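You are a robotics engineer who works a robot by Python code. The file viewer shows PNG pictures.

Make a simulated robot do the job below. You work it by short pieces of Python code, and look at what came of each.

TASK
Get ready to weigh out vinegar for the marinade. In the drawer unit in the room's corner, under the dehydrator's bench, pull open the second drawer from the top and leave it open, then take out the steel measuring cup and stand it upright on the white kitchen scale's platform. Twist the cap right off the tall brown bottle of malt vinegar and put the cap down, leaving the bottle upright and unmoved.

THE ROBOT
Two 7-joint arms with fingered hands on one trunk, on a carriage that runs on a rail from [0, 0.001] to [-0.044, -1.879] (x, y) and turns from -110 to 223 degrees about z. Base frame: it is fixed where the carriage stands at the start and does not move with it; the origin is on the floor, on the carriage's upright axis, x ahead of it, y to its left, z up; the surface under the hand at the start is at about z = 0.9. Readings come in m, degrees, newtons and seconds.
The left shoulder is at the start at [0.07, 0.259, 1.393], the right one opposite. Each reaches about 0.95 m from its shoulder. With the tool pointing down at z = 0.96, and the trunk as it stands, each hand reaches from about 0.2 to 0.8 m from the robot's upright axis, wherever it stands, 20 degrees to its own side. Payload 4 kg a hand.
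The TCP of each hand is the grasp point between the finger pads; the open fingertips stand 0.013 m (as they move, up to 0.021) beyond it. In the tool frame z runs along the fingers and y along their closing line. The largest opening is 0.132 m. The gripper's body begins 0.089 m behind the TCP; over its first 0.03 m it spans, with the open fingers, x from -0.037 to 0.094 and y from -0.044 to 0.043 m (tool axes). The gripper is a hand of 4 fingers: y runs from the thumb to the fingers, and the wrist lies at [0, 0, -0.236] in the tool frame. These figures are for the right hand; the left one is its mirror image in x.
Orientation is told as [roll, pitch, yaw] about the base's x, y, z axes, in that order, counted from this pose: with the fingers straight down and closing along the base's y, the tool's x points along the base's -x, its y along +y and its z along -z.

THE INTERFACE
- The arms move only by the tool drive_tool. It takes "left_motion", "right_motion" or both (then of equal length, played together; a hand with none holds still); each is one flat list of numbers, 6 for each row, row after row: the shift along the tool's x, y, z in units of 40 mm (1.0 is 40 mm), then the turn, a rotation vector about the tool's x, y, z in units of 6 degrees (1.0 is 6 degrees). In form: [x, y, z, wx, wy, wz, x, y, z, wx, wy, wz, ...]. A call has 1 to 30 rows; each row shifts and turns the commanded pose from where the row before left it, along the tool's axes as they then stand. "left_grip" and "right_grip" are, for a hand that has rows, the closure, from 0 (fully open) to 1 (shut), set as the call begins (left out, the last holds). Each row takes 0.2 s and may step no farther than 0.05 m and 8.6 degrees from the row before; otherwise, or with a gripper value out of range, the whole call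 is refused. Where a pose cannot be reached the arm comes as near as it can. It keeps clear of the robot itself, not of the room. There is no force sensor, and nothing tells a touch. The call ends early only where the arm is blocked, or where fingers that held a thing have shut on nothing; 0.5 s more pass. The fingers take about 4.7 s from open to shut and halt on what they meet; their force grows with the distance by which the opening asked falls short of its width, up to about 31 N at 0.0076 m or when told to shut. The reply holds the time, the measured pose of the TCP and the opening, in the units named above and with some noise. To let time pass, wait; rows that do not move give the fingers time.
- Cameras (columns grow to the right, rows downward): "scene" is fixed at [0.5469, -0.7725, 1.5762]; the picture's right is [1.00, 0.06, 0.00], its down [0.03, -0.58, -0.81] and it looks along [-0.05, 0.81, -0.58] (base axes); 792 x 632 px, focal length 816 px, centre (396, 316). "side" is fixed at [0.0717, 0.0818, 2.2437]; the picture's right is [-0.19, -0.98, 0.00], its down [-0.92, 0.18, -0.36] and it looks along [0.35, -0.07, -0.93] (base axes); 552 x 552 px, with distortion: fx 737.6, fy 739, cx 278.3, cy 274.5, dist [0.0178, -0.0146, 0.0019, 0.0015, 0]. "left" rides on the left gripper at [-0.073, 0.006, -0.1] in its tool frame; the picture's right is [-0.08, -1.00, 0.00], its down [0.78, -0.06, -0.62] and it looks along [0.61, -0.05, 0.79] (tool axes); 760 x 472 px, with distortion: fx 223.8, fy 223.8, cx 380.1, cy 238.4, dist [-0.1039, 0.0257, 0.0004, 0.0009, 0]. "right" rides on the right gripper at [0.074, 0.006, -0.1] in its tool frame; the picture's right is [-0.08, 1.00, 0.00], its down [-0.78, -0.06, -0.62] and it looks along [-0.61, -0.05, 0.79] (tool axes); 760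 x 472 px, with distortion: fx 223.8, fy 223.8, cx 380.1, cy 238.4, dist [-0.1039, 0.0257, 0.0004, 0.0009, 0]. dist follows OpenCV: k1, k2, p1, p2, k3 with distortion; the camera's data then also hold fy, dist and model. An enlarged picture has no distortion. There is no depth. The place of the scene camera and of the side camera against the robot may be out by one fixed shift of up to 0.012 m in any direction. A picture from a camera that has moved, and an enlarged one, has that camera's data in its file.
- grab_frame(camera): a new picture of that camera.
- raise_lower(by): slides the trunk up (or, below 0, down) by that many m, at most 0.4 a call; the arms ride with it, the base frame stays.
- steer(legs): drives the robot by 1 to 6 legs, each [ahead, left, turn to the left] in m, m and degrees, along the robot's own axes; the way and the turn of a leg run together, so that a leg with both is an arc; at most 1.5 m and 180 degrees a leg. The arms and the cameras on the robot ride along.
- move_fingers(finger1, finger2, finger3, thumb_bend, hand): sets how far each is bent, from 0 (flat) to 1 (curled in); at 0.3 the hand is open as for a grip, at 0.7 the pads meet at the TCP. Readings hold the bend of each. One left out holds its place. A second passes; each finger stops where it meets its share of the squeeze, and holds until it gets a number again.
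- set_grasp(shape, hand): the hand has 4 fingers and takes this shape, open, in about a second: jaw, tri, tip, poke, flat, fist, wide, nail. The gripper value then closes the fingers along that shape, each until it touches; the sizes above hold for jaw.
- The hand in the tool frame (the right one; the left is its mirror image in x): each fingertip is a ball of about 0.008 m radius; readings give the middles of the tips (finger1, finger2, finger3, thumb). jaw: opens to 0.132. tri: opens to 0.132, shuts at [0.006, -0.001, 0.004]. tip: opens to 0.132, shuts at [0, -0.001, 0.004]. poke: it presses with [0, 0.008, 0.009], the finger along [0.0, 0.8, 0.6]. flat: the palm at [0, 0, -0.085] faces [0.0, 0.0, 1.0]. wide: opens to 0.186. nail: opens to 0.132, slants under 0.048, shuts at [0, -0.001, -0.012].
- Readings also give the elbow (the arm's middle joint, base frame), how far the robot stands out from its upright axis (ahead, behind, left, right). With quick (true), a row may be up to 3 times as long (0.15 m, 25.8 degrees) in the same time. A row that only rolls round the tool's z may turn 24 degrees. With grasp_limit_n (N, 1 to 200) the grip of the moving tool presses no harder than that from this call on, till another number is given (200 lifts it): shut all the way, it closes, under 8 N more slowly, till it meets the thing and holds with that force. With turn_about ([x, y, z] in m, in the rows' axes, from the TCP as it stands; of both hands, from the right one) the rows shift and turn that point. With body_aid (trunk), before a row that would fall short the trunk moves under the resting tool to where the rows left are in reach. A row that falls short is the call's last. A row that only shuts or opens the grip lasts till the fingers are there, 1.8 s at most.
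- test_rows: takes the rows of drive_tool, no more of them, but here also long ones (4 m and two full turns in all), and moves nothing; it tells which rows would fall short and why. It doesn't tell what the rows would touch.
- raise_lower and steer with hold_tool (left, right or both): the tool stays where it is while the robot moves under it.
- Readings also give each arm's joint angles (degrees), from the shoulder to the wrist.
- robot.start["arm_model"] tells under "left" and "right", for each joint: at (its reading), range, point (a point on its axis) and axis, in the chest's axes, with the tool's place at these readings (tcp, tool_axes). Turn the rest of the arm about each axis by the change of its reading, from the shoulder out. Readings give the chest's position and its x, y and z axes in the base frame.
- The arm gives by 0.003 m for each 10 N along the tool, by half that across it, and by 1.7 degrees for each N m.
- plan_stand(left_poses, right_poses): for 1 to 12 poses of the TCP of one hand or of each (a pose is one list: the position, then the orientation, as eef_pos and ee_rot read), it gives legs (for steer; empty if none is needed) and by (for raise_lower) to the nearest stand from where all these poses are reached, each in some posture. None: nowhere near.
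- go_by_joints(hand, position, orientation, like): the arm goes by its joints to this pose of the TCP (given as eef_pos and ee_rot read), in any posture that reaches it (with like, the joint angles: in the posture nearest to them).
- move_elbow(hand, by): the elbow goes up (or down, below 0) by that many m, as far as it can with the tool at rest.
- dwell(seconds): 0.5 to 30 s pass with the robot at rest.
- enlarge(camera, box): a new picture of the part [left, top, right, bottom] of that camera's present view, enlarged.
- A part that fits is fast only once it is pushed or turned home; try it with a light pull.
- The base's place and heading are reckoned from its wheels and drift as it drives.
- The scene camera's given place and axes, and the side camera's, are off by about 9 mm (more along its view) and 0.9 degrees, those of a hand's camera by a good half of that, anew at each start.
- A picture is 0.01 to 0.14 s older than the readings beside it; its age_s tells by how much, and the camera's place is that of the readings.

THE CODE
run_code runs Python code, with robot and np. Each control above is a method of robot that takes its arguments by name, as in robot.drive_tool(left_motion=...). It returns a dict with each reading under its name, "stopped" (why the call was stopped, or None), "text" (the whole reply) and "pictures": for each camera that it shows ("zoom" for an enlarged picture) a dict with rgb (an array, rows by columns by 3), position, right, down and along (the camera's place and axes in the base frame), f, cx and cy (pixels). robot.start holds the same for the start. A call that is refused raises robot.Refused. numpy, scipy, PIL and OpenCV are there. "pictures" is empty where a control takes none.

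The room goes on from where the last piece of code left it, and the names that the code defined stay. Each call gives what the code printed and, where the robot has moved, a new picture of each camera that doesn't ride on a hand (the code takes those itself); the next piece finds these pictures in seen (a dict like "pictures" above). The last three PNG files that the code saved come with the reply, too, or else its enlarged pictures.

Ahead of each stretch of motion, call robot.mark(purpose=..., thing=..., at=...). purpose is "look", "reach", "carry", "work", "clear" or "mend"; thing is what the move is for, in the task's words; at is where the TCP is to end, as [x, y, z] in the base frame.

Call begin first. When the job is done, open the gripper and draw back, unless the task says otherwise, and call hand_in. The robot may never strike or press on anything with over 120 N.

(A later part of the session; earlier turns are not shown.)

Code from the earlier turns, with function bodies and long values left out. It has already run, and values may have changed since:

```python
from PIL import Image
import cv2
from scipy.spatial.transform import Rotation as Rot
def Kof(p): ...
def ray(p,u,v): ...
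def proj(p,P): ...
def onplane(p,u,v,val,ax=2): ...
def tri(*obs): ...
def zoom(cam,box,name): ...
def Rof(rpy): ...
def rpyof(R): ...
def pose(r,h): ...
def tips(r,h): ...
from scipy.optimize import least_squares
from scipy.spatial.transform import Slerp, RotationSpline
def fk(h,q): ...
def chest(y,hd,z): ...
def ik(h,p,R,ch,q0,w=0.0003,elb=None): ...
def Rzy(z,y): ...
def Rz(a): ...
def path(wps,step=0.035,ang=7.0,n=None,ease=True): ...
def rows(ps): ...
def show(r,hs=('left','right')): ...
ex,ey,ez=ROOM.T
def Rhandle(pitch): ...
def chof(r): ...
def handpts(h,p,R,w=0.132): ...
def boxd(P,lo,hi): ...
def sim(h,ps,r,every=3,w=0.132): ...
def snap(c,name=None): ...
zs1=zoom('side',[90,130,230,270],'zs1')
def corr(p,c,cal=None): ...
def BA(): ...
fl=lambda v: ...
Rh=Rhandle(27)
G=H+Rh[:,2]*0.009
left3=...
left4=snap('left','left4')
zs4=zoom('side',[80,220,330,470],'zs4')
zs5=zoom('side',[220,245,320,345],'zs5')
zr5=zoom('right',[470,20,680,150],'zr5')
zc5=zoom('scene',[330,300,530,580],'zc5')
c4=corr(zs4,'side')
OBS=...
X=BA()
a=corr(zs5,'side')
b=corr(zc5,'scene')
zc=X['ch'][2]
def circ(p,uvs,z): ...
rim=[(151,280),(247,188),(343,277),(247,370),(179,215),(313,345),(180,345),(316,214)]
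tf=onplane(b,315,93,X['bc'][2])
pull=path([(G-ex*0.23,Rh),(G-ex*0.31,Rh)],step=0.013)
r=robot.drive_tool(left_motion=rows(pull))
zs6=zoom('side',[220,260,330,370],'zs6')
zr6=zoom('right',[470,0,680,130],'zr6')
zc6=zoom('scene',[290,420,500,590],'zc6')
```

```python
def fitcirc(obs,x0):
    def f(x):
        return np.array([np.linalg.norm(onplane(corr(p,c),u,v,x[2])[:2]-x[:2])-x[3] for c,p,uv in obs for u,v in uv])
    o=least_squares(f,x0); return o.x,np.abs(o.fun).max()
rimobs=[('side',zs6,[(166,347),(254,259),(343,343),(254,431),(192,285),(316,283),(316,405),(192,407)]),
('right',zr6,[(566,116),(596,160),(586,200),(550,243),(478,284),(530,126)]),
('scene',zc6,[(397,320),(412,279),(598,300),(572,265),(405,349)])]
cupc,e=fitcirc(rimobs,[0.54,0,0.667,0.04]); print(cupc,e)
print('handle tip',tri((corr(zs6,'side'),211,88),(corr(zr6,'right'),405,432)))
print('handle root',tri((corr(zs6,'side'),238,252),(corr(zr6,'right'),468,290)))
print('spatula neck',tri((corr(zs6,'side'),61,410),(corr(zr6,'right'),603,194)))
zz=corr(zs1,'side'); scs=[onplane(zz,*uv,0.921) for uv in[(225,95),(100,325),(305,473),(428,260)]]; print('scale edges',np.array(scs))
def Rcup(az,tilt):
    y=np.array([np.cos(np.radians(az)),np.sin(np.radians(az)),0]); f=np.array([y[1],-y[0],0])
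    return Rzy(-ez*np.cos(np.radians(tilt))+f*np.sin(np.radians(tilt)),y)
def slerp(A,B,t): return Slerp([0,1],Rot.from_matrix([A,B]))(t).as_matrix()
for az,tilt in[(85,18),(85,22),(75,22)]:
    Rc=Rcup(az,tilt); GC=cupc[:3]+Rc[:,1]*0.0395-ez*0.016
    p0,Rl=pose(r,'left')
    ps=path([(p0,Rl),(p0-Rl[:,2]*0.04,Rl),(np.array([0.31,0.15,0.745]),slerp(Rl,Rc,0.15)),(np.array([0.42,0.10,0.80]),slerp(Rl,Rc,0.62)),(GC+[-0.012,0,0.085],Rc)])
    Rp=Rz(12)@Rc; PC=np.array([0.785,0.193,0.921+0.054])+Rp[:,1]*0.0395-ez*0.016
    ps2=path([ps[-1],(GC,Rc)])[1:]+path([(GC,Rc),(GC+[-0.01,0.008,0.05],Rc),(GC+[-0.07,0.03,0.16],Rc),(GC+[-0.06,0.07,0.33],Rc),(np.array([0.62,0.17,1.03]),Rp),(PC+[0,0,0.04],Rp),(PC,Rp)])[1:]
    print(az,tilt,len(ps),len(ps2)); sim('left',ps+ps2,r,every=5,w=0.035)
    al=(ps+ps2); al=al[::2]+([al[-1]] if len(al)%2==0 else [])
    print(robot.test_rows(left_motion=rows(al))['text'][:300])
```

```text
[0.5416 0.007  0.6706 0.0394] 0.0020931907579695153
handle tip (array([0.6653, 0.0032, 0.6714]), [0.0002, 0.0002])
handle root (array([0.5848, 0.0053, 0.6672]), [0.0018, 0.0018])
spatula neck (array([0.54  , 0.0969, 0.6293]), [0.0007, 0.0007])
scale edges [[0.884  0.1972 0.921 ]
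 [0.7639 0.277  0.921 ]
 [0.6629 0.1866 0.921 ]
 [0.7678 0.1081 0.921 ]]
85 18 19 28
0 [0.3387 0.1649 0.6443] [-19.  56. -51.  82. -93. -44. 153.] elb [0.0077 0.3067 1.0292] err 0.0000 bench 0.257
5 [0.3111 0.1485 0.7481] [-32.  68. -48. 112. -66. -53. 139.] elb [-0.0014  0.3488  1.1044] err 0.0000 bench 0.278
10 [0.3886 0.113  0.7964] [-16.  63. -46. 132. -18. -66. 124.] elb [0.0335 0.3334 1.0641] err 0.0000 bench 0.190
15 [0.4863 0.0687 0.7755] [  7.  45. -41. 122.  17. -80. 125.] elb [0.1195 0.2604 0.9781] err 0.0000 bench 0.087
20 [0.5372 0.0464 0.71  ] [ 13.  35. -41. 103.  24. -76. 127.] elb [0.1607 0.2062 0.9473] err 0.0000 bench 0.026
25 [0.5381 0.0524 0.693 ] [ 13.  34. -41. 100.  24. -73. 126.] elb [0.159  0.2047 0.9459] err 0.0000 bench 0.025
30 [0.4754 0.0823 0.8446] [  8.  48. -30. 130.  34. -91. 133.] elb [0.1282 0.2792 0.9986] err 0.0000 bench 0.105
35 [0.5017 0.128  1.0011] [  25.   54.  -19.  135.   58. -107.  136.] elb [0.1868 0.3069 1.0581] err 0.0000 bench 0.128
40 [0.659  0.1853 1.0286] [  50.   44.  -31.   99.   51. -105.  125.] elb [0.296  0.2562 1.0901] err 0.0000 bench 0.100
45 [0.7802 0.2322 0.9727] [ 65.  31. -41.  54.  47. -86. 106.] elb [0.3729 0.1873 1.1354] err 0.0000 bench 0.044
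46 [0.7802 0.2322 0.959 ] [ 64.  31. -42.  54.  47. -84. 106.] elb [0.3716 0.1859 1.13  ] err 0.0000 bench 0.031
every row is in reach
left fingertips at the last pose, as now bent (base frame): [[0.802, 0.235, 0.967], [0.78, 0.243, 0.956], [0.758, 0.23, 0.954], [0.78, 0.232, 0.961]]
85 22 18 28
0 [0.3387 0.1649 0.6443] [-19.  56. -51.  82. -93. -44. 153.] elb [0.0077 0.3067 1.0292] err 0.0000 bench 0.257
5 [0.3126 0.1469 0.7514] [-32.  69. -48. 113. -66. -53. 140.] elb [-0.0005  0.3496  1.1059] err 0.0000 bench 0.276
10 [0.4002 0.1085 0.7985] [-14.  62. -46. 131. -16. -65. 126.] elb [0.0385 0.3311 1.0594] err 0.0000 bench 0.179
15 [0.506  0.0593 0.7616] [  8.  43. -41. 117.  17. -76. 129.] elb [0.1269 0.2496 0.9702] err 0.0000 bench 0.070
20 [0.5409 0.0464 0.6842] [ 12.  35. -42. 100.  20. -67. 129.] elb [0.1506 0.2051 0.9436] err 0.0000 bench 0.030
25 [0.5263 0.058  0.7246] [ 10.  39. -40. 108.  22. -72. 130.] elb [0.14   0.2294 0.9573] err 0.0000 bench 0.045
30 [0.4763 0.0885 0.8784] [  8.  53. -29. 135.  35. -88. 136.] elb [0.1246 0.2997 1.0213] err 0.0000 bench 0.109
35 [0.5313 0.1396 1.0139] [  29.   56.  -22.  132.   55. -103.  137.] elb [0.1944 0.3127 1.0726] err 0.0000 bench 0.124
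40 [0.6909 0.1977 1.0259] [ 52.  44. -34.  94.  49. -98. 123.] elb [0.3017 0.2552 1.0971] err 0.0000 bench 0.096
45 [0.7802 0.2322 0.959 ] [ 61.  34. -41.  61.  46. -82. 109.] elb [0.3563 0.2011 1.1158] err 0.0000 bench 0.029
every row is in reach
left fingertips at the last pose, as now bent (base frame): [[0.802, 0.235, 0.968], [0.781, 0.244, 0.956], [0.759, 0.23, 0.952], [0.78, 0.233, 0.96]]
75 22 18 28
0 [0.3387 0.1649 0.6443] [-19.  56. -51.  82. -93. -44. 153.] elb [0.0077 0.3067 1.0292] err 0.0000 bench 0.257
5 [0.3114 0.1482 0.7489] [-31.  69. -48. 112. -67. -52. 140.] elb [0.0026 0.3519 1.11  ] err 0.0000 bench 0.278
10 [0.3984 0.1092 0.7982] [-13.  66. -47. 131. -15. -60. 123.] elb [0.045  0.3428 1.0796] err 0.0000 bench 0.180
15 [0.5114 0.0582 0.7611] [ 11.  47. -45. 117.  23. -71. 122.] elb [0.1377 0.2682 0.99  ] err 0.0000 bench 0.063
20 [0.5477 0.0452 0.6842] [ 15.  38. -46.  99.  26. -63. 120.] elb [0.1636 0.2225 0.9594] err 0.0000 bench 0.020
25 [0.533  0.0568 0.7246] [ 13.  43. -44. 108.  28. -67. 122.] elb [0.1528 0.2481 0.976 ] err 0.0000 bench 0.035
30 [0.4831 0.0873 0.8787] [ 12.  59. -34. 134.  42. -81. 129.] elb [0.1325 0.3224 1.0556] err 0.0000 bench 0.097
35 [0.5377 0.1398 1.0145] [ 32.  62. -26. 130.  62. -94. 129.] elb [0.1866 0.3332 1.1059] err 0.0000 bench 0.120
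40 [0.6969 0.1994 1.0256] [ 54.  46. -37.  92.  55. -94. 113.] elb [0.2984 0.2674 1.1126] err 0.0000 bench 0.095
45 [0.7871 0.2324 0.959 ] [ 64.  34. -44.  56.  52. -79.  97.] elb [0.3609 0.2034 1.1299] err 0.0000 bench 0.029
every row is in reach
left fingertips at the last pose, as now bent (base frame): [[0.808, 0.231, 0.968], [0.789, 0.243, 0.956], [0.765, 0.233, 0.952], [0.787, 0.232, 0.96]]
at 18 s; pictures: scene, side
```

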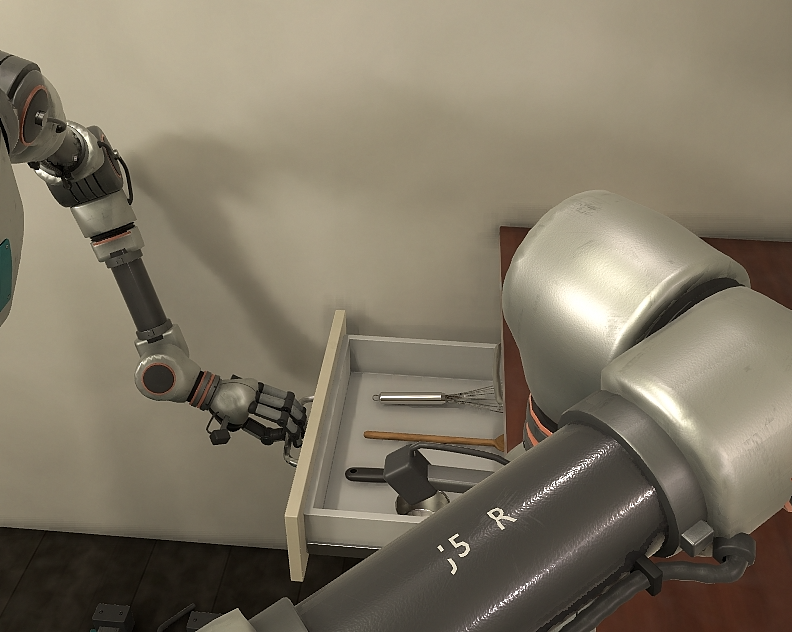

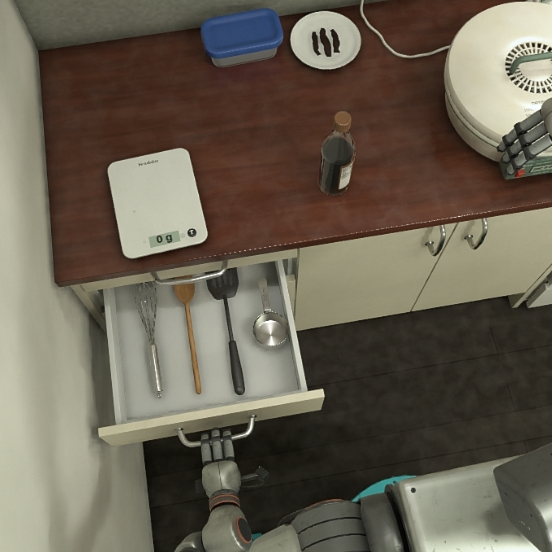

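```python
Rc=Rcup(85,20); GC=np.array([0.5416,0.007,0.669])+Rc[:,1]*0.039-ez*0.016
for dz in(0.06,0.08):
    rr=dict(r); p0,Rl=pose(r,'left'); p1=p0-Rl[:,2]*0.042
    rr['left_joint angles'],_,pts=ik('left',p1,Rl,chof(r),r['left_joint angles']); print(pts[3])
    rr['chest position']=np.array(r['chest position'])+[0,0,dz]
    ps=path([(p1+[0,0,dz],Rl),(np.array([0.335,0.115,0.785]),slerp(Rl,Rc,0.25)),(np.array([0.43,0.07,0.79]),slerp(Rl,Rc,0.65)),(GC+[-0.012,0,0.08],Rc)])
    Rp=Rz(12)@Rc; PC=np.array([0.785,0.193,0.921+0.054])+Rp[:,1]*0.0395-ez*0.016
    ps2=path([ps[-1],(GC,Rc)])[1:]+path([(GC,Rc),(GC+[-0.015,0.008,0.03],Rc),(GC+[-0.07,0.02,0.13],Rc),(GC+[-0.065,0.04,0.32],Rp),(np.array([0.62,0.15,1.02]),Rp),(PC+[0,0,0.04],Rp),(PC,Rp)])[1:]
    sim('left',ps+ps2,rr,every=3,w=0.035)
    print('front panel',min(boxd(handpts('left',p,R,0.035),[0.36,-0.08,0.58],[0.385,0.4,0.726]) for p,R in ps))
```

```text
[-0.0062  0.3193  1.0514]
0 [0.3013 0.1658 0.7234] [-25.  59. -51.  87. -92. -49. 152.] elb [-0.0062  0.3193  1.1114] err 0.0000 bench 0.295
3 [0.3194 0.1324 0.7705] [-28.  61. -48. 105. -70. -50. 138.] elb [-0.0121  0.3254  1.1234] err 0.0000 bench 0.271
6 [0.3566 0.0999 0.7874] [-22.  56. -49. 116. -43. -55. 127.] elb [-0.0027  0.3079  1.0938] err 0.0000 bench 0.225
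9 [0.4088 0.0771 0.7898] [-11.  50. -47. 120. -18. -63. 122.] elb [0.0331 0.2799 1.0532] err 0.0000 bench 0.170
12 [0.4658 0.0596 0.7797] [ -1.  42. -44. 116.   3. -70. 123.] elb [0.0831 0.2435 1.0189] err 0.0000 bench 0.114
15 [0.5241 0.0473 0.7398] [  9.  33. -40. 101.  17. -70. 125.] elb [0.1354 0.198  0.9954] err 0.0000 bench 0.044
18 [0.5372 0.0459 0.7051] [ 10.  30. -40.  93.  19. -65. 124.] elb [0.1474 0.1803 0.9884] err 0.0000 bench 0.030
21 [0.545  0.0459 0.653 ] [ 12.  26. -42.  81.  18. -57. 123.] elb [0.1584 0.157  0.9803] err 0.0000 bench 0.022
24 [0.5084 0.0587 0.7155] [  6.  34. -39.  99.  18. -66. 126.] elb [0.1214 0.2015 0.9947] err 0.0000 bench 0.059
27 [0.4751 0.0684 0.809 ] [  2.  41. -34. 119.  21. -79. 131.] elb [0.0994 0.2424 1.0196] err 0.0000 bench 0.096
30 [0.4768 0.0762 0.9117] [  7.  43. -29. 131.  28. -95. 138.] elb [0.1255 0.2553 1.0349] err 0.0000 bench 0.113
33 [0.5079 0.1018 0.9962] [  18.   44.  -23.  133.   38. -107.  141.] elb [0.1778 0.2588 1.0553] err 0.0000 bench 0.125
36 [0.6002 0.1409 1.0189] [  32.   42.  -25.  114.   42. -104.  131.] elb [0.2405 0.2482 1.0822] err 0.0000 bench 0.102
39 [0.6925 0.1865 1.0174] [ 45.  38. -30.  90.  42. -96. 119.] elb [0.2978 0.2269 1.1148] err 0.0000 bench 0.088
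42 [0.7802 0.2322 0.9985] [ 60.  30. -37.  55.  42. -83. 105.] elb [0.3644 0.1817 1.168 ] err 0.0000 bench 0.069
44 [0.7802 0.2322 0.959 ] [ 58.  29. -37.  52.  42. -78. 104.] elb [0.3621 0.1749 1.1559] err 0.0000 bench 0.030
front panel 0.023693086608482128
[-0.0062  0.3193  1.0514]
0 [0.3013 0.1658 0.7434] [-25.  59. -51.  87. -92. -49. 152.] elb [-0.0062  0.3193  1.1314] err 0.0000 bench 0.295
3 [0.3194 0.1324 0.7749] [-27.  59. -49. 102. -72. -48. 140.] elb [-0.0139  0.3183  1.1328] err 0.0000 bench 0.271
6 [0.3566 0.0999 0.7874] [-22.  54. -49. 112. -45. -53. 128.] elb [-0.0047  0.2996  1.1035] err 0.0000 bench 0.225
9 [0.4088 0.0771 0.7898] [-11.  48. -48. 116. -20. -61. 123.] elb [0.0317 0.2732 1.0665] err 0.0000 bench 0.170
12 [0.4658 0.0596 0.7797] [ -1.  41. -44. 112.   1. -67. 123.] elb [0.0817 0.2382 1.0347] err 0.0000 bench 0.114
15 [0.5241 0.0473 0.7398] [  9.  32. -41.  98.  17. -67. 125.] elb [0.1355 0.1928 1.0124] err 0.0000 bench 0.044
18 [0.5372 0.0459 0.7051] [ 11.  29. -41.  89.  18. -62. 124.] elb [0.1489 0.1741 1.0057] err 0.0000 bench 0.030
21 [0.545  0.0459 0.653 ] [ 13.  25. -43.  76.  17. -53. 122.] elb [0.1624 0.1488 0.9979] err 0.0000 bench 0.022
24 [0.5084 0.0587 0.7155] [  6.  33. -40.  96.  18. -63. 126.] elb [0.1226 0.1958 1.0115] err 0.0000 bench 0.059
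27 [0.4751 0.0684 0.809 ] [  2.  40. -35. 116.  20. -76. 131.] elb [0.0974 0.2389 1.0366] err 0.0000 bench 0.096
30 [0.4768 0.0762 0.9117] [  6.  43. -30. 129.  26. -92. 138.] elb [0.1191 0.2542 1.0525] err 0.0000 bench 0.113
33 [0.5079 0.1018 0.9962] [  16.   44.  -24.  131.   36. -104.  140.] elb [0.1684 0.2594 1.0719] err 0.0000 bench 0.125
36 [0.6002 0.1409 1.0189] [  30.   42.  -26.  113.   41. -102.  131.] elb [0.233  0.2481 1.0965] err 0.0000 bench 0.102
39 [0.6925 0.1865 1.0174] [ 43.  38. -30.  89.  41. -94. 119.] elb [0.2928 0.2258 1.1278] err 0.0000 bench 0.088
42 [0.7802 0.2322 0.9985] [ 59.  30. -37.  54.  42. -80. 105.] elb [0.3629 0.1787 1.1815] err 0.0000 bench 0.069
44 [0.7802 0.2322 0.959 ] [ 58.  28. -38.  49.  41. -75. 103.] elb [0.362  0.1702 1.1709] err 0.0000 bench 0.030
front panel 0.02365671543910075
at 18 s; pictures: none, as the robot has not moved
```

```python
p0,Rl=pose(r,'left'); p1=p0-Rl[:,2]*0.042-ey*0.012
robot.mark(purpose='clear',thing='second drawer from the top (handle)',at=fl(p1))
r=robot.drive_tool(left_motion=[0]*6,left_grip=0.72); show(r,['left'])
r=robot.drive_tool(left_motion=rows(path([(p0,Rl),(p1,Rl)],step=0.025))); show(r,['left'])
robot.mark(purpose='reach',thing='steel measuring cup',at=fl(GC))
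r=robot.raise_lower(by=0.07); show(r,['left'])
p0,Rl=pose(r,'left')
ps=path([(p0,Rl),(np.array([0.33,0.11,0.785]),slerp(Rl,Rc,0.22)),(np.array([0.43,0.07,0.79]),slerp(Rl,Rc,0.65)),(GC+[-0.008,0,0.07],Rc)])
t=robot.test_rows(left_motion=rows(ps)); print(t['text'][:200])
if 'every row' in t['text'] and r['left_elbow'][1]<0.33:
    r=robot.drive_tool(left_motion=rows(ps)); show(r,['left'])
    left7=snap('left','left7'); r7=r
    zs7=zoom('side',[200,260,330,390],'zs7')
    zr7=zoom('right',[470,0,680,130],'zr7')
```

```text
t 19.9 stopped None base [-0.0078, -0.2482, 0.1] chest [-0.0063, -0.2507, 1.2526] out [0.711, 0.219, 0.635, 1.842]
left [0.3377, 0.1659, 0.6477] [62.9, 0.2, -91.5] w 0.0369 bend [0.6, 0.59, 0.59, 0.58] 
   q [-19.4, 56.2, -51.2, 82.7, -92.8, -44.2, 152.8] elbow [0.0057, 0.307, 1.0334]
t 21.0 stopped None base [-0.0078, -0.2482, 0.1] chest [-0.0065, -0.2508, 1.2526] out [0.71, 0.219, 0.644, 1.842]
left [0.2992, 0.1536, 0.6675] [62.9, 0.3, -91.5] w 0.0376 bend [0.59, 0.59, 0.59, 0.58] 
   q [-25.3, 58.5, -50.9, 88.7, -91.1, -48.8, 149.4] elbow [-0.009, 0.316, 1.0506]
t 22.4 stopped None base [-0.0078, -0.2482, 0.1] chest [-0.0055, -0.2501, 1.3219] out [0.711, 0.219, 0.644, 1.842]
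left [0.2994, 0.1543, 0.7378] [62.9, 0.2, -91.5] w 0.0376 bend [0.59, 0.59, 0.59, 0.58] 
   q [-25.6, 58.4, -50.4, 88.8, -91.3, -48.6, 149.4] elbow [-0.0108, 0.3157, 1.1204]
every row is in reach
left fingertips at the last pose, as now bent (base frame): [[0.563, 0.07, 0.725], [0.542, 0.072, 0.718], [0.52, 0.075, 0.71], [0.537, 0.018, 0.719]]
t 26.1 stopped None base [-0.0078, -0.2482, 0.1] chest [-0.0057, -0.2501, 1.3223] out [0.711, 0.218, 0.505, 1.842]
left [0.5371, 0.0465, 0.7221] [0.0, -19.9, -5.0] w 0.0374 bend [0.59, 0.59, 0.59, 0.58] 
   q [9.2, 28.4, -37.0, 93.4, 17.9, -66.9, 121.6] elbow [0.1438, 0.1703, 0.9968]
zs7 (552, 552, 3) {'f': 3131.4, 'cx': 332.4, 'cy': 62.2}
zr7 (473, 760, 3) {'f': 693.1, 'cx': -278.3, 'cy': 822.2}
at 26 s; pictures: scene, side, left7.png, zs7.png, zr7.png
```

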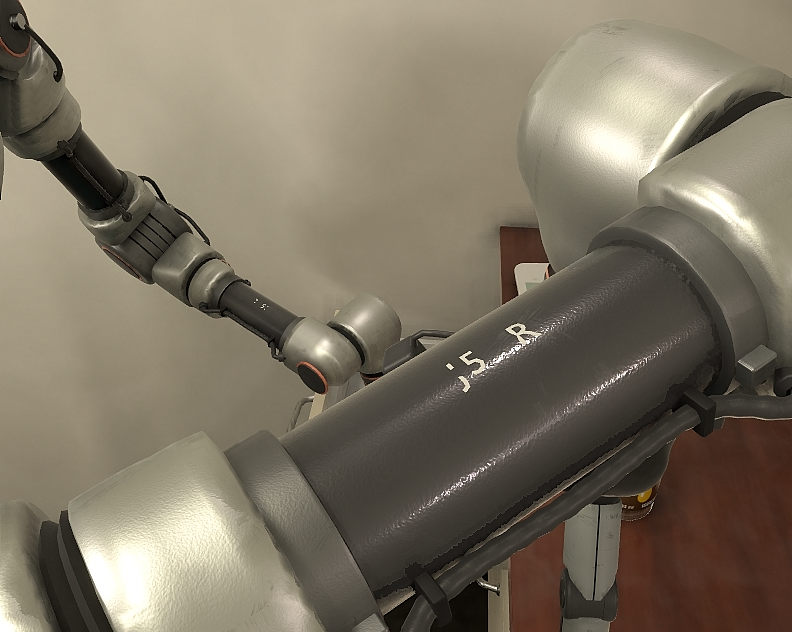

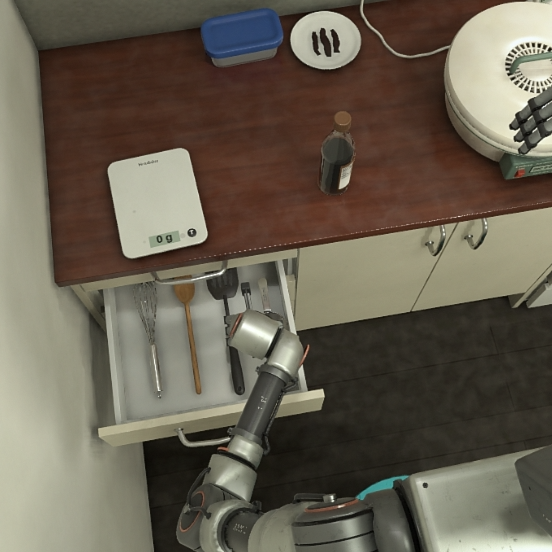

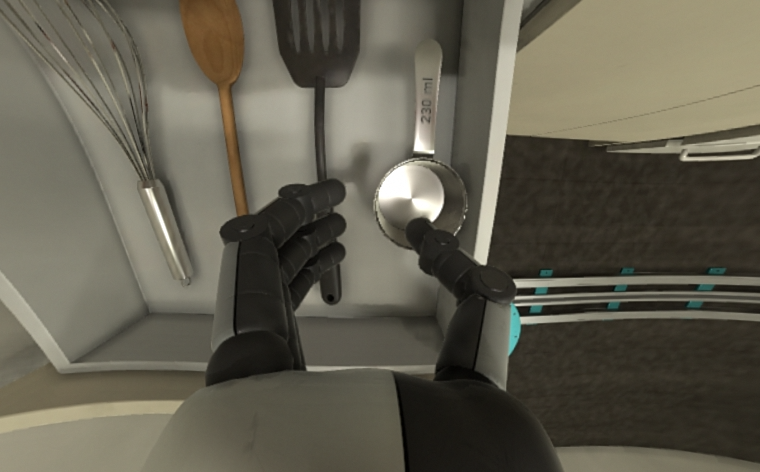

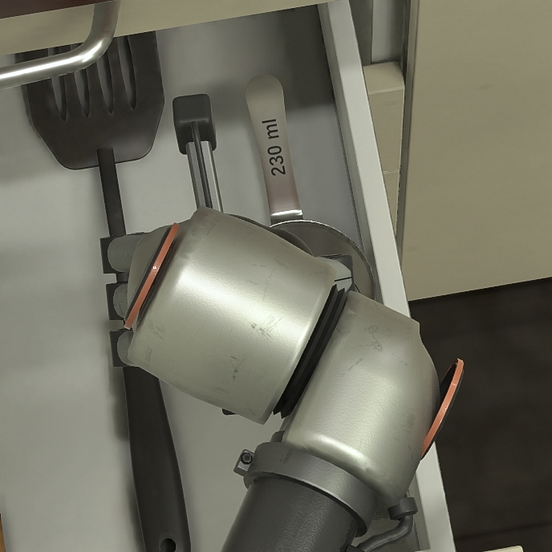

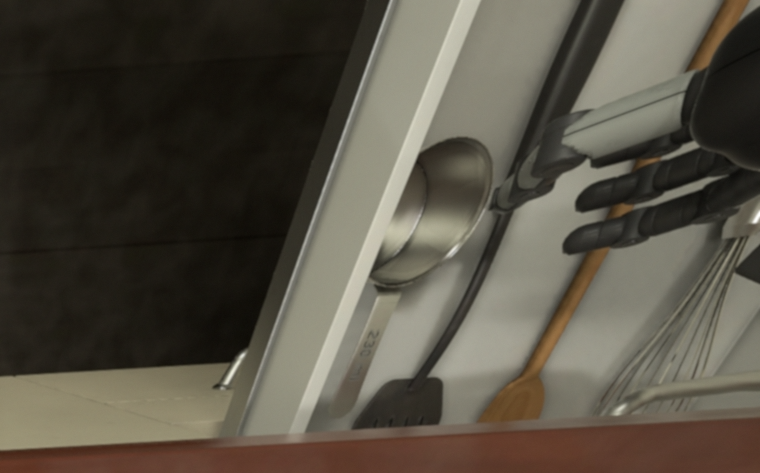

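```python
zl7=zoom('left',[300,130,500,270],'zl7')
a=corr(zl7,'left'); im=zl7['rgb'].copy()
th=np.linspace(0,2*np.pi,24,endpoint=False)
def ring(c,rad): return np.array(c)+rad*np.c_[np.cos(th),np.sin(th),0*th]
def dots(im,uv,col=(255,0,0)):
    for u,v in uv: cv2.circle(im,(int(round(u)),int(round(v))),2,col,-1)
dots(im,proj(a,ring(cupc[:3],cupc[3]))); dots(im,proj(a,tips(r,'left')),(0,255,0))
Image.fromarray(im).save('zl7.png')
print(fitcirc(rimobs+[('left',left7,[(374,204),(420,157),(467,203),(387,171),(453,171),(388,237),(455,234)])],cupc))
print('tip',tri((corr(zs6,'side'),211,88),(corr(zr6,'right'),405,432),(corr(left7,'left'),430,39)))
print('floor centre',tri((corr(zs6,'side'),255,378),(corr(left7,'left'),413,199)))
```

```text
zl7 (473, 760, 3) {'f': 721.0, 'cx': 310.8, 'cy': 367.8}
(array([0.5422, 0.0069, 0.6701, 0.0394]), np.float64(0.0033740034882792716))
tip (array([0.6649, 0.0032, 0.671 ]), [0.0003, 0.0007, 0.0009])
floor centre (array([0.5421, 0.0058, 0.6182]), [0.0017, 0.0017])
at 26 s; pictures: zl7.png
```

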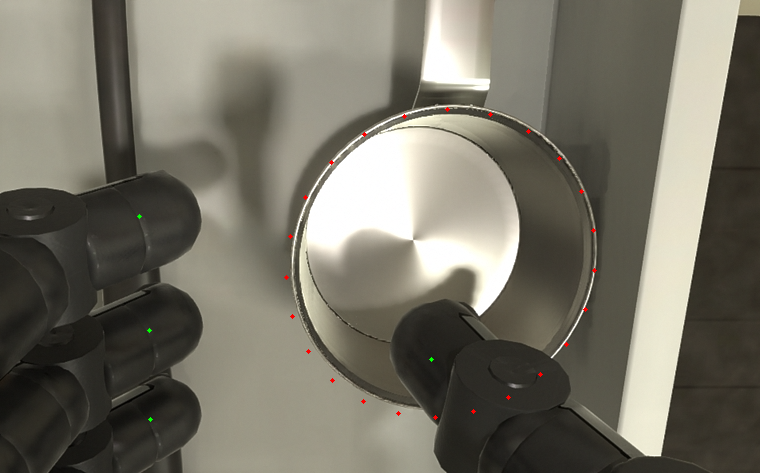

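```python
GC=np.array([0.543,0.0062,0.668])+Rc[:,1]*0.0385-ez*0.015
robot.mark(purpose='reach',thing='steel measuring cup',at=fl(GC))
r=robot.drive_tool(left_motion=rows(path([pose(r,'left'),(GC,Rc)],step=0.02)),left_grip=0.77); show(r,['left'])
if r['stopped'] is None:
    r=robot.drive_tool(left_motion=[0]*6,left_grip=1.0,grasp_limit_n=15); show(r,['left']); print(r['left_fingertips'])
left8=snap('left','left8'); zr8=zoom('right',[470,0,680,130],'zr8')
```

```text
t 27.8 stopped None base [-0.0078, -0.2482, 0.1] chest [-0.0064, -0.2503, 1.3236] out [0.711, 0.218, 0.474, 1.842]
left [0.5471, 0.0439, 0.6537] [0.1, -20.0, -5.2] w 0.0292 bend [0.61, 0.61, 0.61, 0.61] 
   q [11.7, 23.4, -39.5, 77.3, 16.4, -55.6, 119.6] elbow [0.1572, 0.1411, 0.9843]
t 29.5 stopped None base [-0.0078, -0.2482, 0.1] chest [-0.0063, -0.2502, 1.3235] out [0.711, 0.219, 0.475, 1.842]
left [0.5463, 0.0444, 0.6527] [0.1, -20.0, -5.2] w 0.0001 bend [0.72, 0.7, 0.72, 0.71] 
   q [11.6, 23.5, -39.5, 77.4, 16.4, -55.6, 119.6] elbow [0.1572, 0.1411, 0.9843]
[[-0.0236, 0.0022, 0.0039], [-0.0002, 0.0083, 0.0065], [0.0234, 0.0039, 0.0045], [0.0009, -0.0083, 0.0028]]
zr8 (473, 760, 3) {'f': 693.1, 'cx': -278.3, 'cy': 822.2}
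at 29 s; pictures: scene, side, left8.png, zr8.png
```

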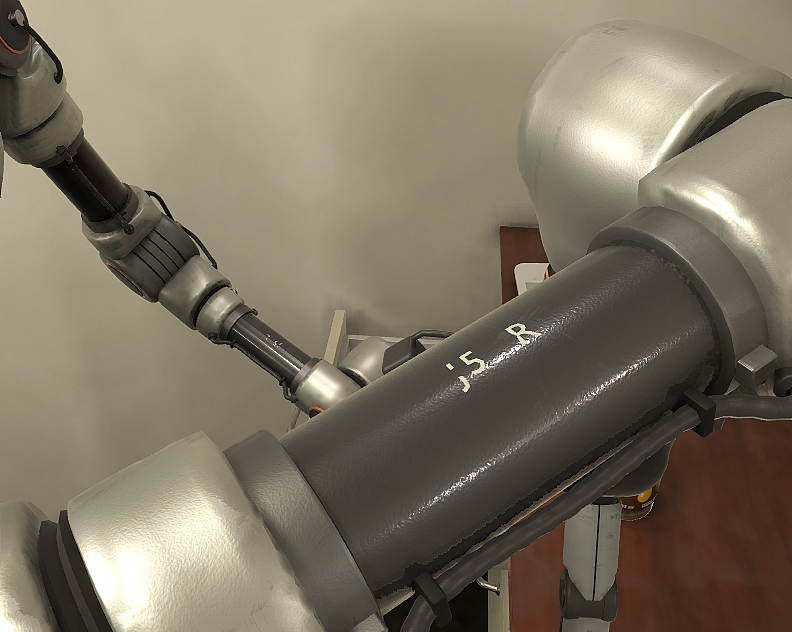

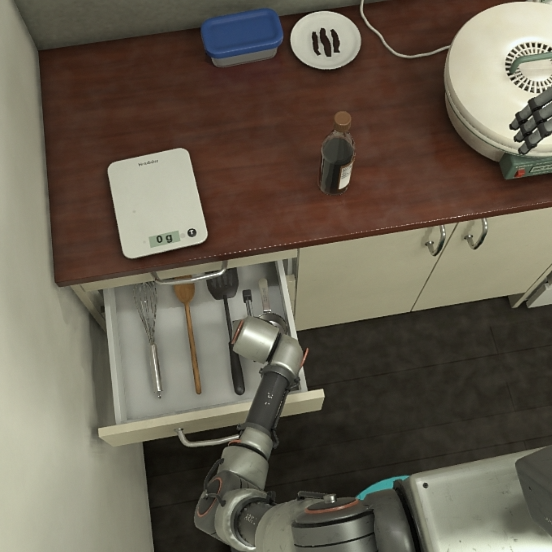

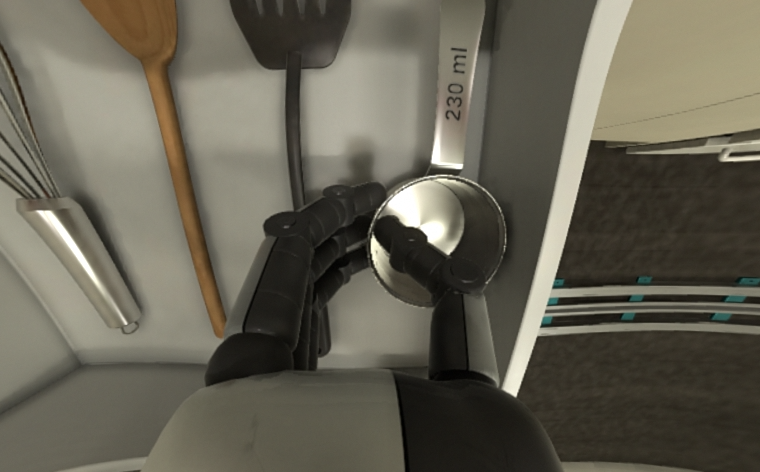

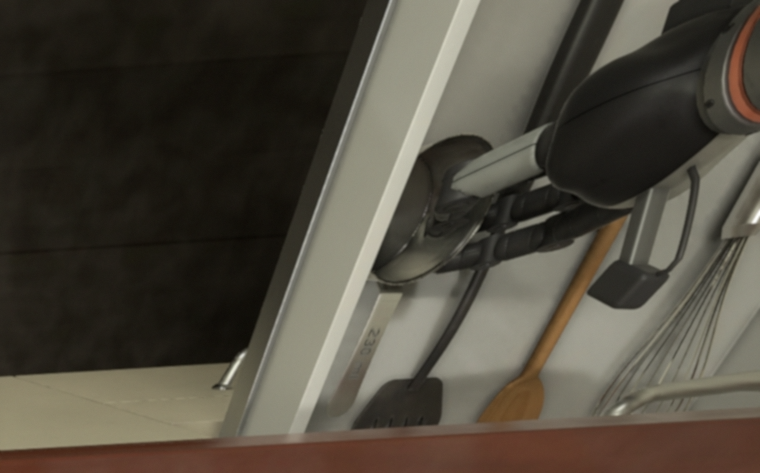

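```python
robot.mark(purpose='carry',thing='steel measuring cup',at=fl(PC))
r8=r; p0,Rl=pose(r,'left')
r=robot.drive_tool(left_motion=rows(path([(p0,Rl),(p0+[-0.008,0.008,0.022],Rl),(p0+[-0.05,0.018,0.075],Rl)],step=0.025))); show(r,['left']); print(r['left_fingertips'])
left9=snap('left','left9'); zr9=zoom('right',[470,0,700,130],'zr9'); r9=r
```

```text
t 31.2 stopped None base [-0.0078, -0.2482, 0.1] chest [-0.0054, -0.251, 1.3214] out [0.711, 0.219, 0.532, 1.842]
left [0.4966, 0.0629, 0.7276] [0.1, -20.0, -5.2] w 0.0001 bend [0.73, 0.7, 0.72, 0.71] 
   q [2.8, 32.9, -35.6, 101.1, 17.0, -66.8, 123.8] elbow [0.1052, 0.1974, 1.0002]
[[-0.0236, 0.0022, 0.0039], [-0.0007, 0.0084, 0.0052], [0.0234, 0.0039, 0.0045], [0.0009, -0.0083, 0.0028]]
zr9 (473, 760, 3) {'f': 661.5, 'cx': -276.3, 'cy': 794.9}
at 31 s; pictures: scene, side, left9.png, zr9.png
```

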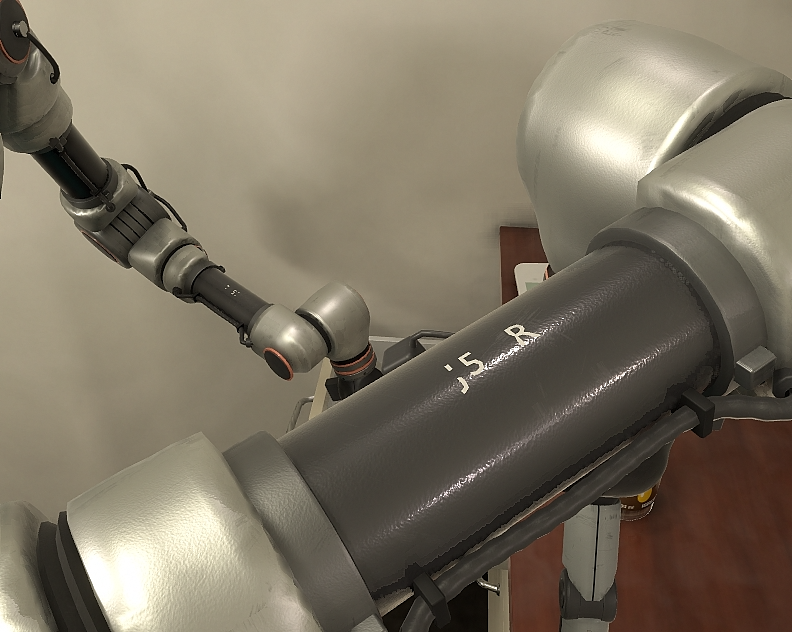

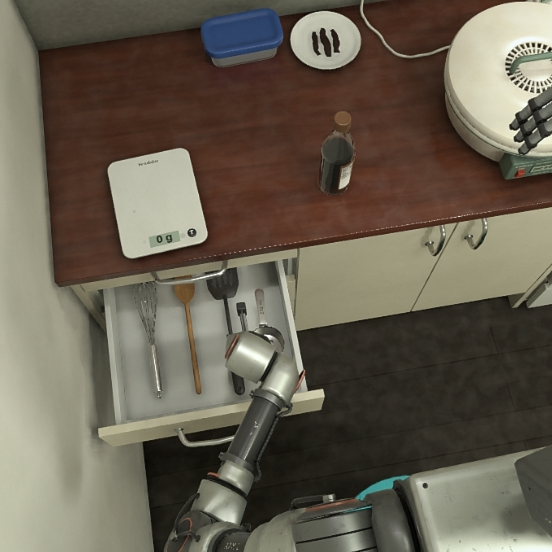

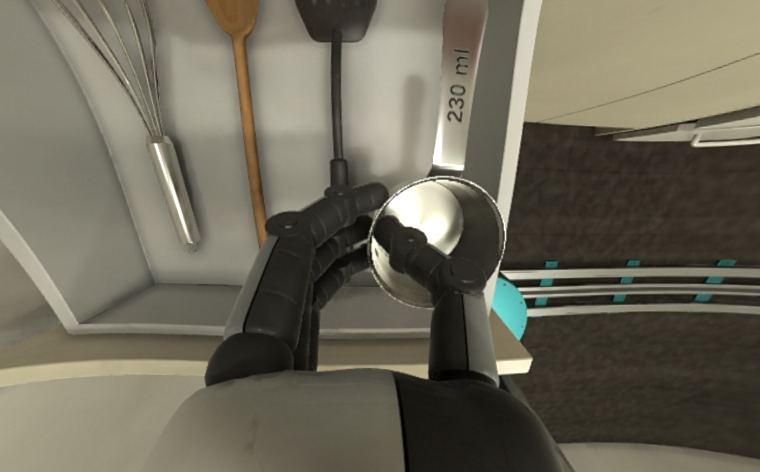

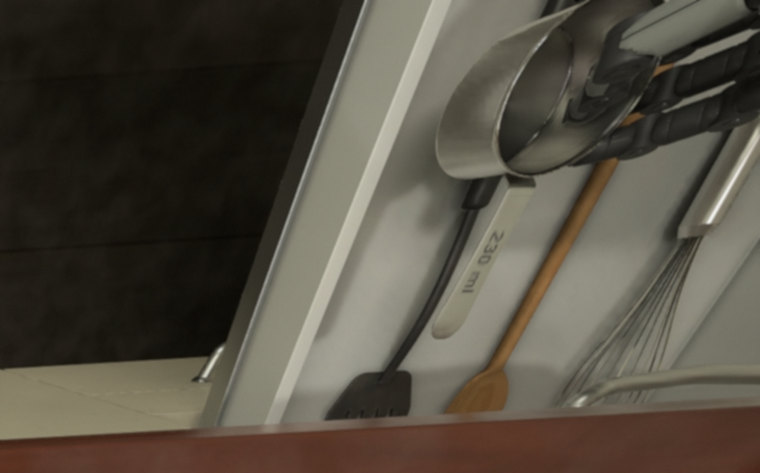

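```python
pg,Rg=pose(r8,'left'); cup_t=Rg.T@(np.array([0.543,0.0065,0.614])-pg); tip_t=Rg.T@(np.array([0.667,0.003,0.671])-pg)
Rp=Rz(12)@Rg; CUP=np.array([0.787,0.193,0.921]); PC=CUP-Rp@cup_t; print(PC)
p0,Rl=pose(r,'left')
ps=path([(p0,Rl),(np.array([0.475,0.075,0.83]),slerp(Rl,Rp,0.2)),(np.array([0.485,0.10,0.95]),slerp(Rl,Rp,0.45)),(np.array([0.58,0.145,1.015]),slerp(Rl,Rp,0.7)),(PC+[-0.04,-0.015,0.05],Rp),(PC+[0,0,0.02],Rp)],step=0.032)
print(len(ps),'tip clearance',min(boxd((p+R@tip_t)[None],[0.63,-1,0],[1.3,0.5,0.922]) for p,R in ps),'cup',[round(boxd(ring(p+R@cup_t,0.04),[0.63,-1,0],[1.3,0.5,0.922]),3) for p,R in ps])
t=robot.test_rows(left_motion=rows(ps)); print(t['text'][:200])
robot.mark(purpose='carry',thing='steel measuring cup',at=fl(PC))
if 'every row' in t['text']:
    r=robot.drive_tool(left_motion=rows(ps)); show(r,['left']); r10=r
    left10=snap('left','left10'); zr10=zoom('right',[520,130,720,300],'zr10'); zs10=zoom('side',[80,110,240,270],'zs10')
```

```text
[0.7823 0.2308 0.9597]
22 tip clearance 0.012700000000000045 cup [np.float64(0.097), np.float64(0.1), np.float64(0.107), np.float64(0.113), np.float64(0.117), np.float64(0.116), np.float64(0.114), np.float64(0.111), np.float64(0.107), np.float64(0.097), np.float64(0.08), np.float64(0.066), np.float64(0.057), np.float64(0.054), np.float64(0.054), np.float64(0.054), np.float64(0.053), np.float64(0.052), np.float64(0.05), np.float64(0.042), np.float64(0.027), np.float64(0.019)]
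every row is in reach
left fingertips at the last pose, as now bent (base frame): [[0.804, 0.237, 0.984], [0.782, 0.24, 0.975], [0.761, 0.233, 0.968], [0.784, 0.224, 0.977]]
t 35.8 stopped None base [-0.0078, -0.2482, 0.1] chest [-0.006, -0.2503, 1.324] out [0.84, 0.219, 0.531, 1.842]
left [0.7826, 0.2324, 0.9801] [-0.4, -20.0, 6.9] w 0.0001 bend [0.73, 0.7, 0.72, 0.71] 
   q [58.5, 27.9, -34.2, 51.4, 39.5, -79.4, 102.6] elbow [0.3649, 0.172, 1.1665]
zr10 (473, 760, 3) {'f': 560.9, 'cx': -268.4, 'cy': 302.3}
zs10 (552, 552, 3) {'f': 2543.9, 'cx': 684.0, 'cy': 566.9}
at 36 s; pictures: scene, side, left10.png, zr10.png, zs10.png
```

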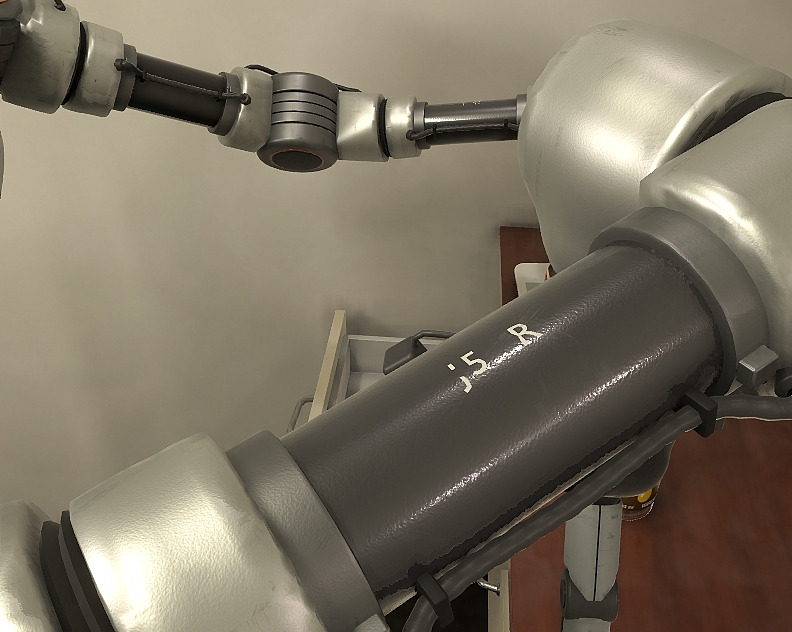

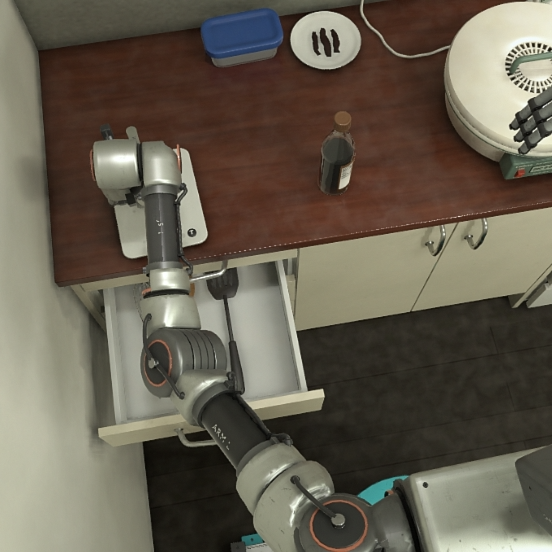

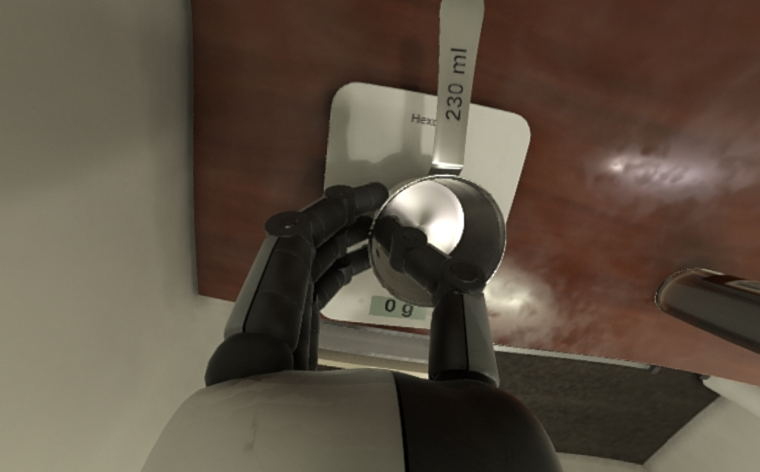

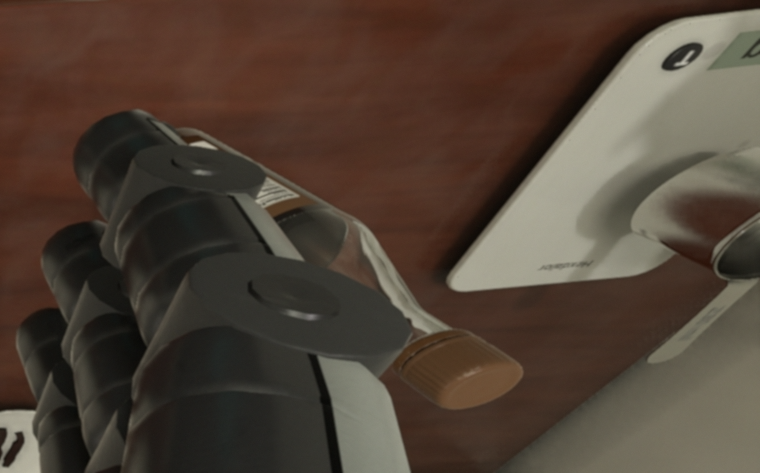

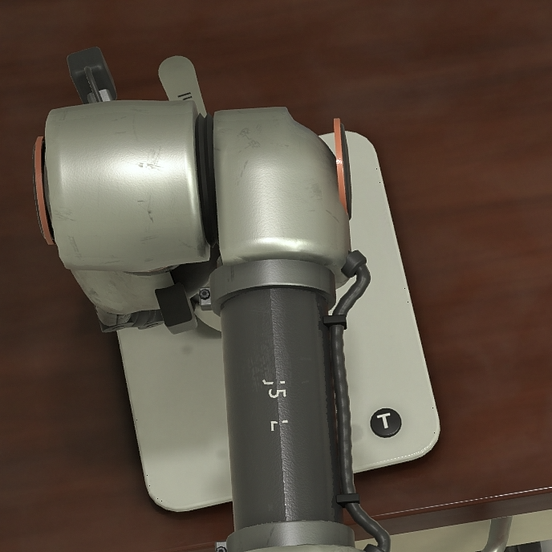

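```python
p0,Rl=pose(r,'left')
r=robot.drive_tool(left_motion=rows(path([(p0,Rl),(p0-ez*0.0215,Rl)],step=0.008))); show(r,['left'])
left11=snap('left','left11'); zl11=zoom('left',[320,260,480,370],'zl11')
```

```text
t 37.0 stopped None base [-0.0078, -0.2482, 0.1] chest [-0.0061, -0.2502, 1.324] out [0.839, 0.218, 0.532, 1.842]
left [0.7821, 0.2323, 0.9572] [-0.2, -20.1, 6.9] w 0.0001 bend [0.73, 0.7, 0.72, 0.71] 
   q [57.4, 27.1, -34.4, 49.2, 39.1, -76.5, 102.0] elbow [0.3685, 0.1655, 1.1619]
zl11 (473, 760, 3) {'f': 902.7, 'cx': 294.1, 'cy': -87.4}
at 37 s; pictures: scene, side, left11.png, zl11.png
```

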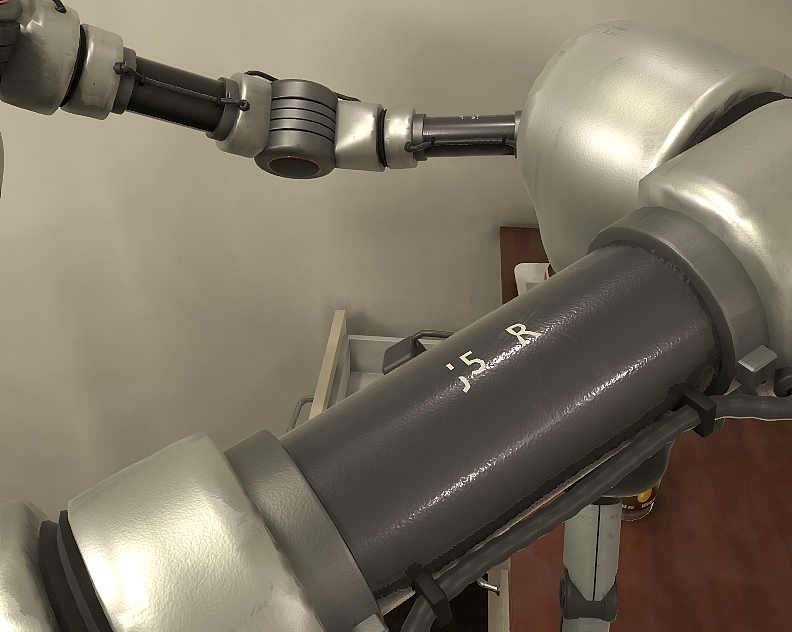

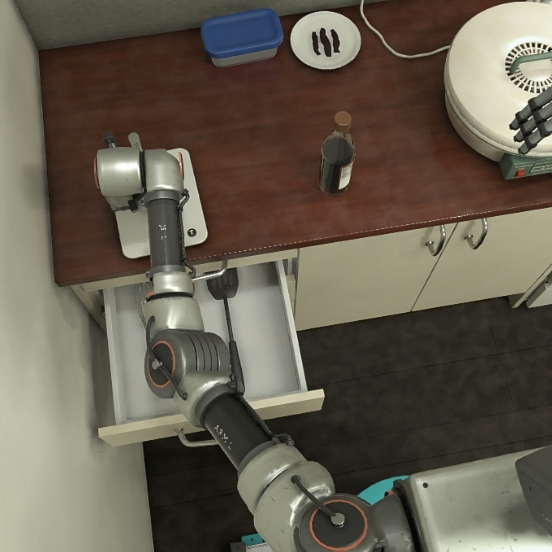

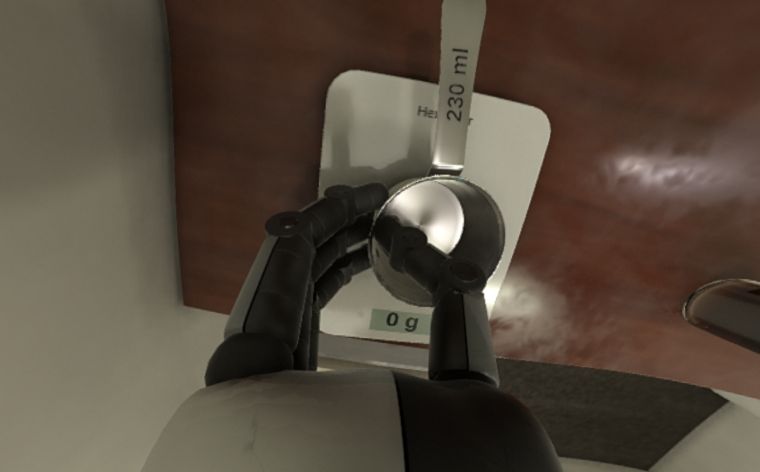

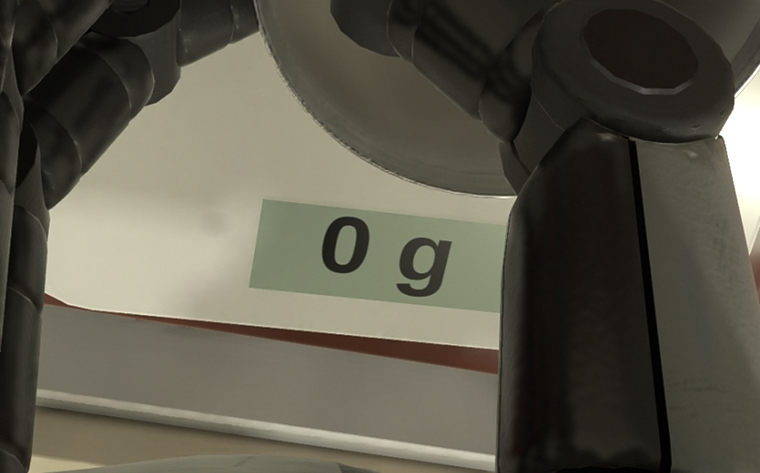

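```python
r11=r
zr11=zoom('right',[630,170,720,260],'zr11')
OBS+=[('dA','left',zl11,249,287,3),('dB','left',zl11,263,199,3),
('tip','side',zs6,211,88,3),('tip','right',zr6,405,432,3),('tip','left',left7,430,39,1.5),('tip','right',zr7,338,418,3),
('fl','side',zs6,255,378,2),('fl','left',zl7,414,240,3)]
X=BA()
a=corr(left11,'left'); p,R=pose(r,'left')
print('cup floor centre predicted',proj(a,p+R@(Rg.T@(X['fl']-pg))),p+R@(Rg.T@(X['fl']-pg)))
zl11b=zoom('left',[350,150,530,310],'zl11b')
print(proj(corr(zl11b,'left'),p+R@(Rg.T@(X['fl']-pg))))
im=zr11['rgb'].copy(); dots(im,proj(corr(zr11,'right'),ring(np.r_[(p+R@cup_t)[:2],X['dA'][2]],0.037))); Image.fromarray(im).save('zr11.png')
```

```text
zr11 (473, 760, 3) {'f': 1056.1, 'cx': -1149.2, 'cy': 359.9}
rms 0.4117448785219452 [('ch', 'right', array([0.2, 1.9]))]
known [ 0.1 -0.1 -0.3 -0.6 -0.1 -0.1  0.  -0.1  0.5  0.2  0.1  0.7  0.3  0.7  0.2  1. ]
scene [-0.0057 -0.002  -0.0064] [-0.6615  0.1202 -0.8992]
side [ 0.0009  0.002  -0.0093] [ 0.0897 -0.0715 -0.0039]
left [ 0.0021  0.0015 -0.0146] [ 0.0465 -0.0088 -0.0201]
right [-0.0005  0.0002  0.0029] [ 0.252   0.4764 -0.0901]
T [0.6909 0.1342 0.9223]
bc [ 0.4687 -0.0316  0.6924]
cap [ 0.7548 -0.1682  1.1389]
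ch [0.6653 0.0043 0.6678]
dA [0.6748 0.2183 0.9207]
dB [0.6987 0.2194 0.9207]
dC [0.7011 0.1597 0.9208]
dD [0.6775 0.1586 0.9208]
fc [ 0.456  -0.0752  0.725 ]
fc2 [0.466  0.3954 0.7231]
fl [0.5417 0.0069 0.6181]
h2f [0.6827 0.2369 0.6533]
h2m [0.6387 0.1577 0.6533]
h2n [0.679  0.0763 0.6533]
h2n_o [0.4406 0.0796 0.656 ]
h3f [0.6827 0.2369 0.5094]
h3n [0.679  0.0763 0.5094]
h4f [0.6827 0.2369 0.3852]
h4n [0.679  0.0762 0.3852]
hole [0.5094 0.0977 0.6321]
spoon [0.5212 0.1884 0.6228]
spot [0.7592 0.2403 0.9207]
tip [0.6651 0.0039 0.6711]
cup floor centre predicted [[424.5027 221.4586]] [0.7855 0.1945 0.9228]
zl11b (473, 760, 3) {'f': 624.5, 'cx': 201.0, 'cy': 261.7}
[[325.4218 214.2069]]
at 37 s; pictures: zl11b.png, zr11.png
```

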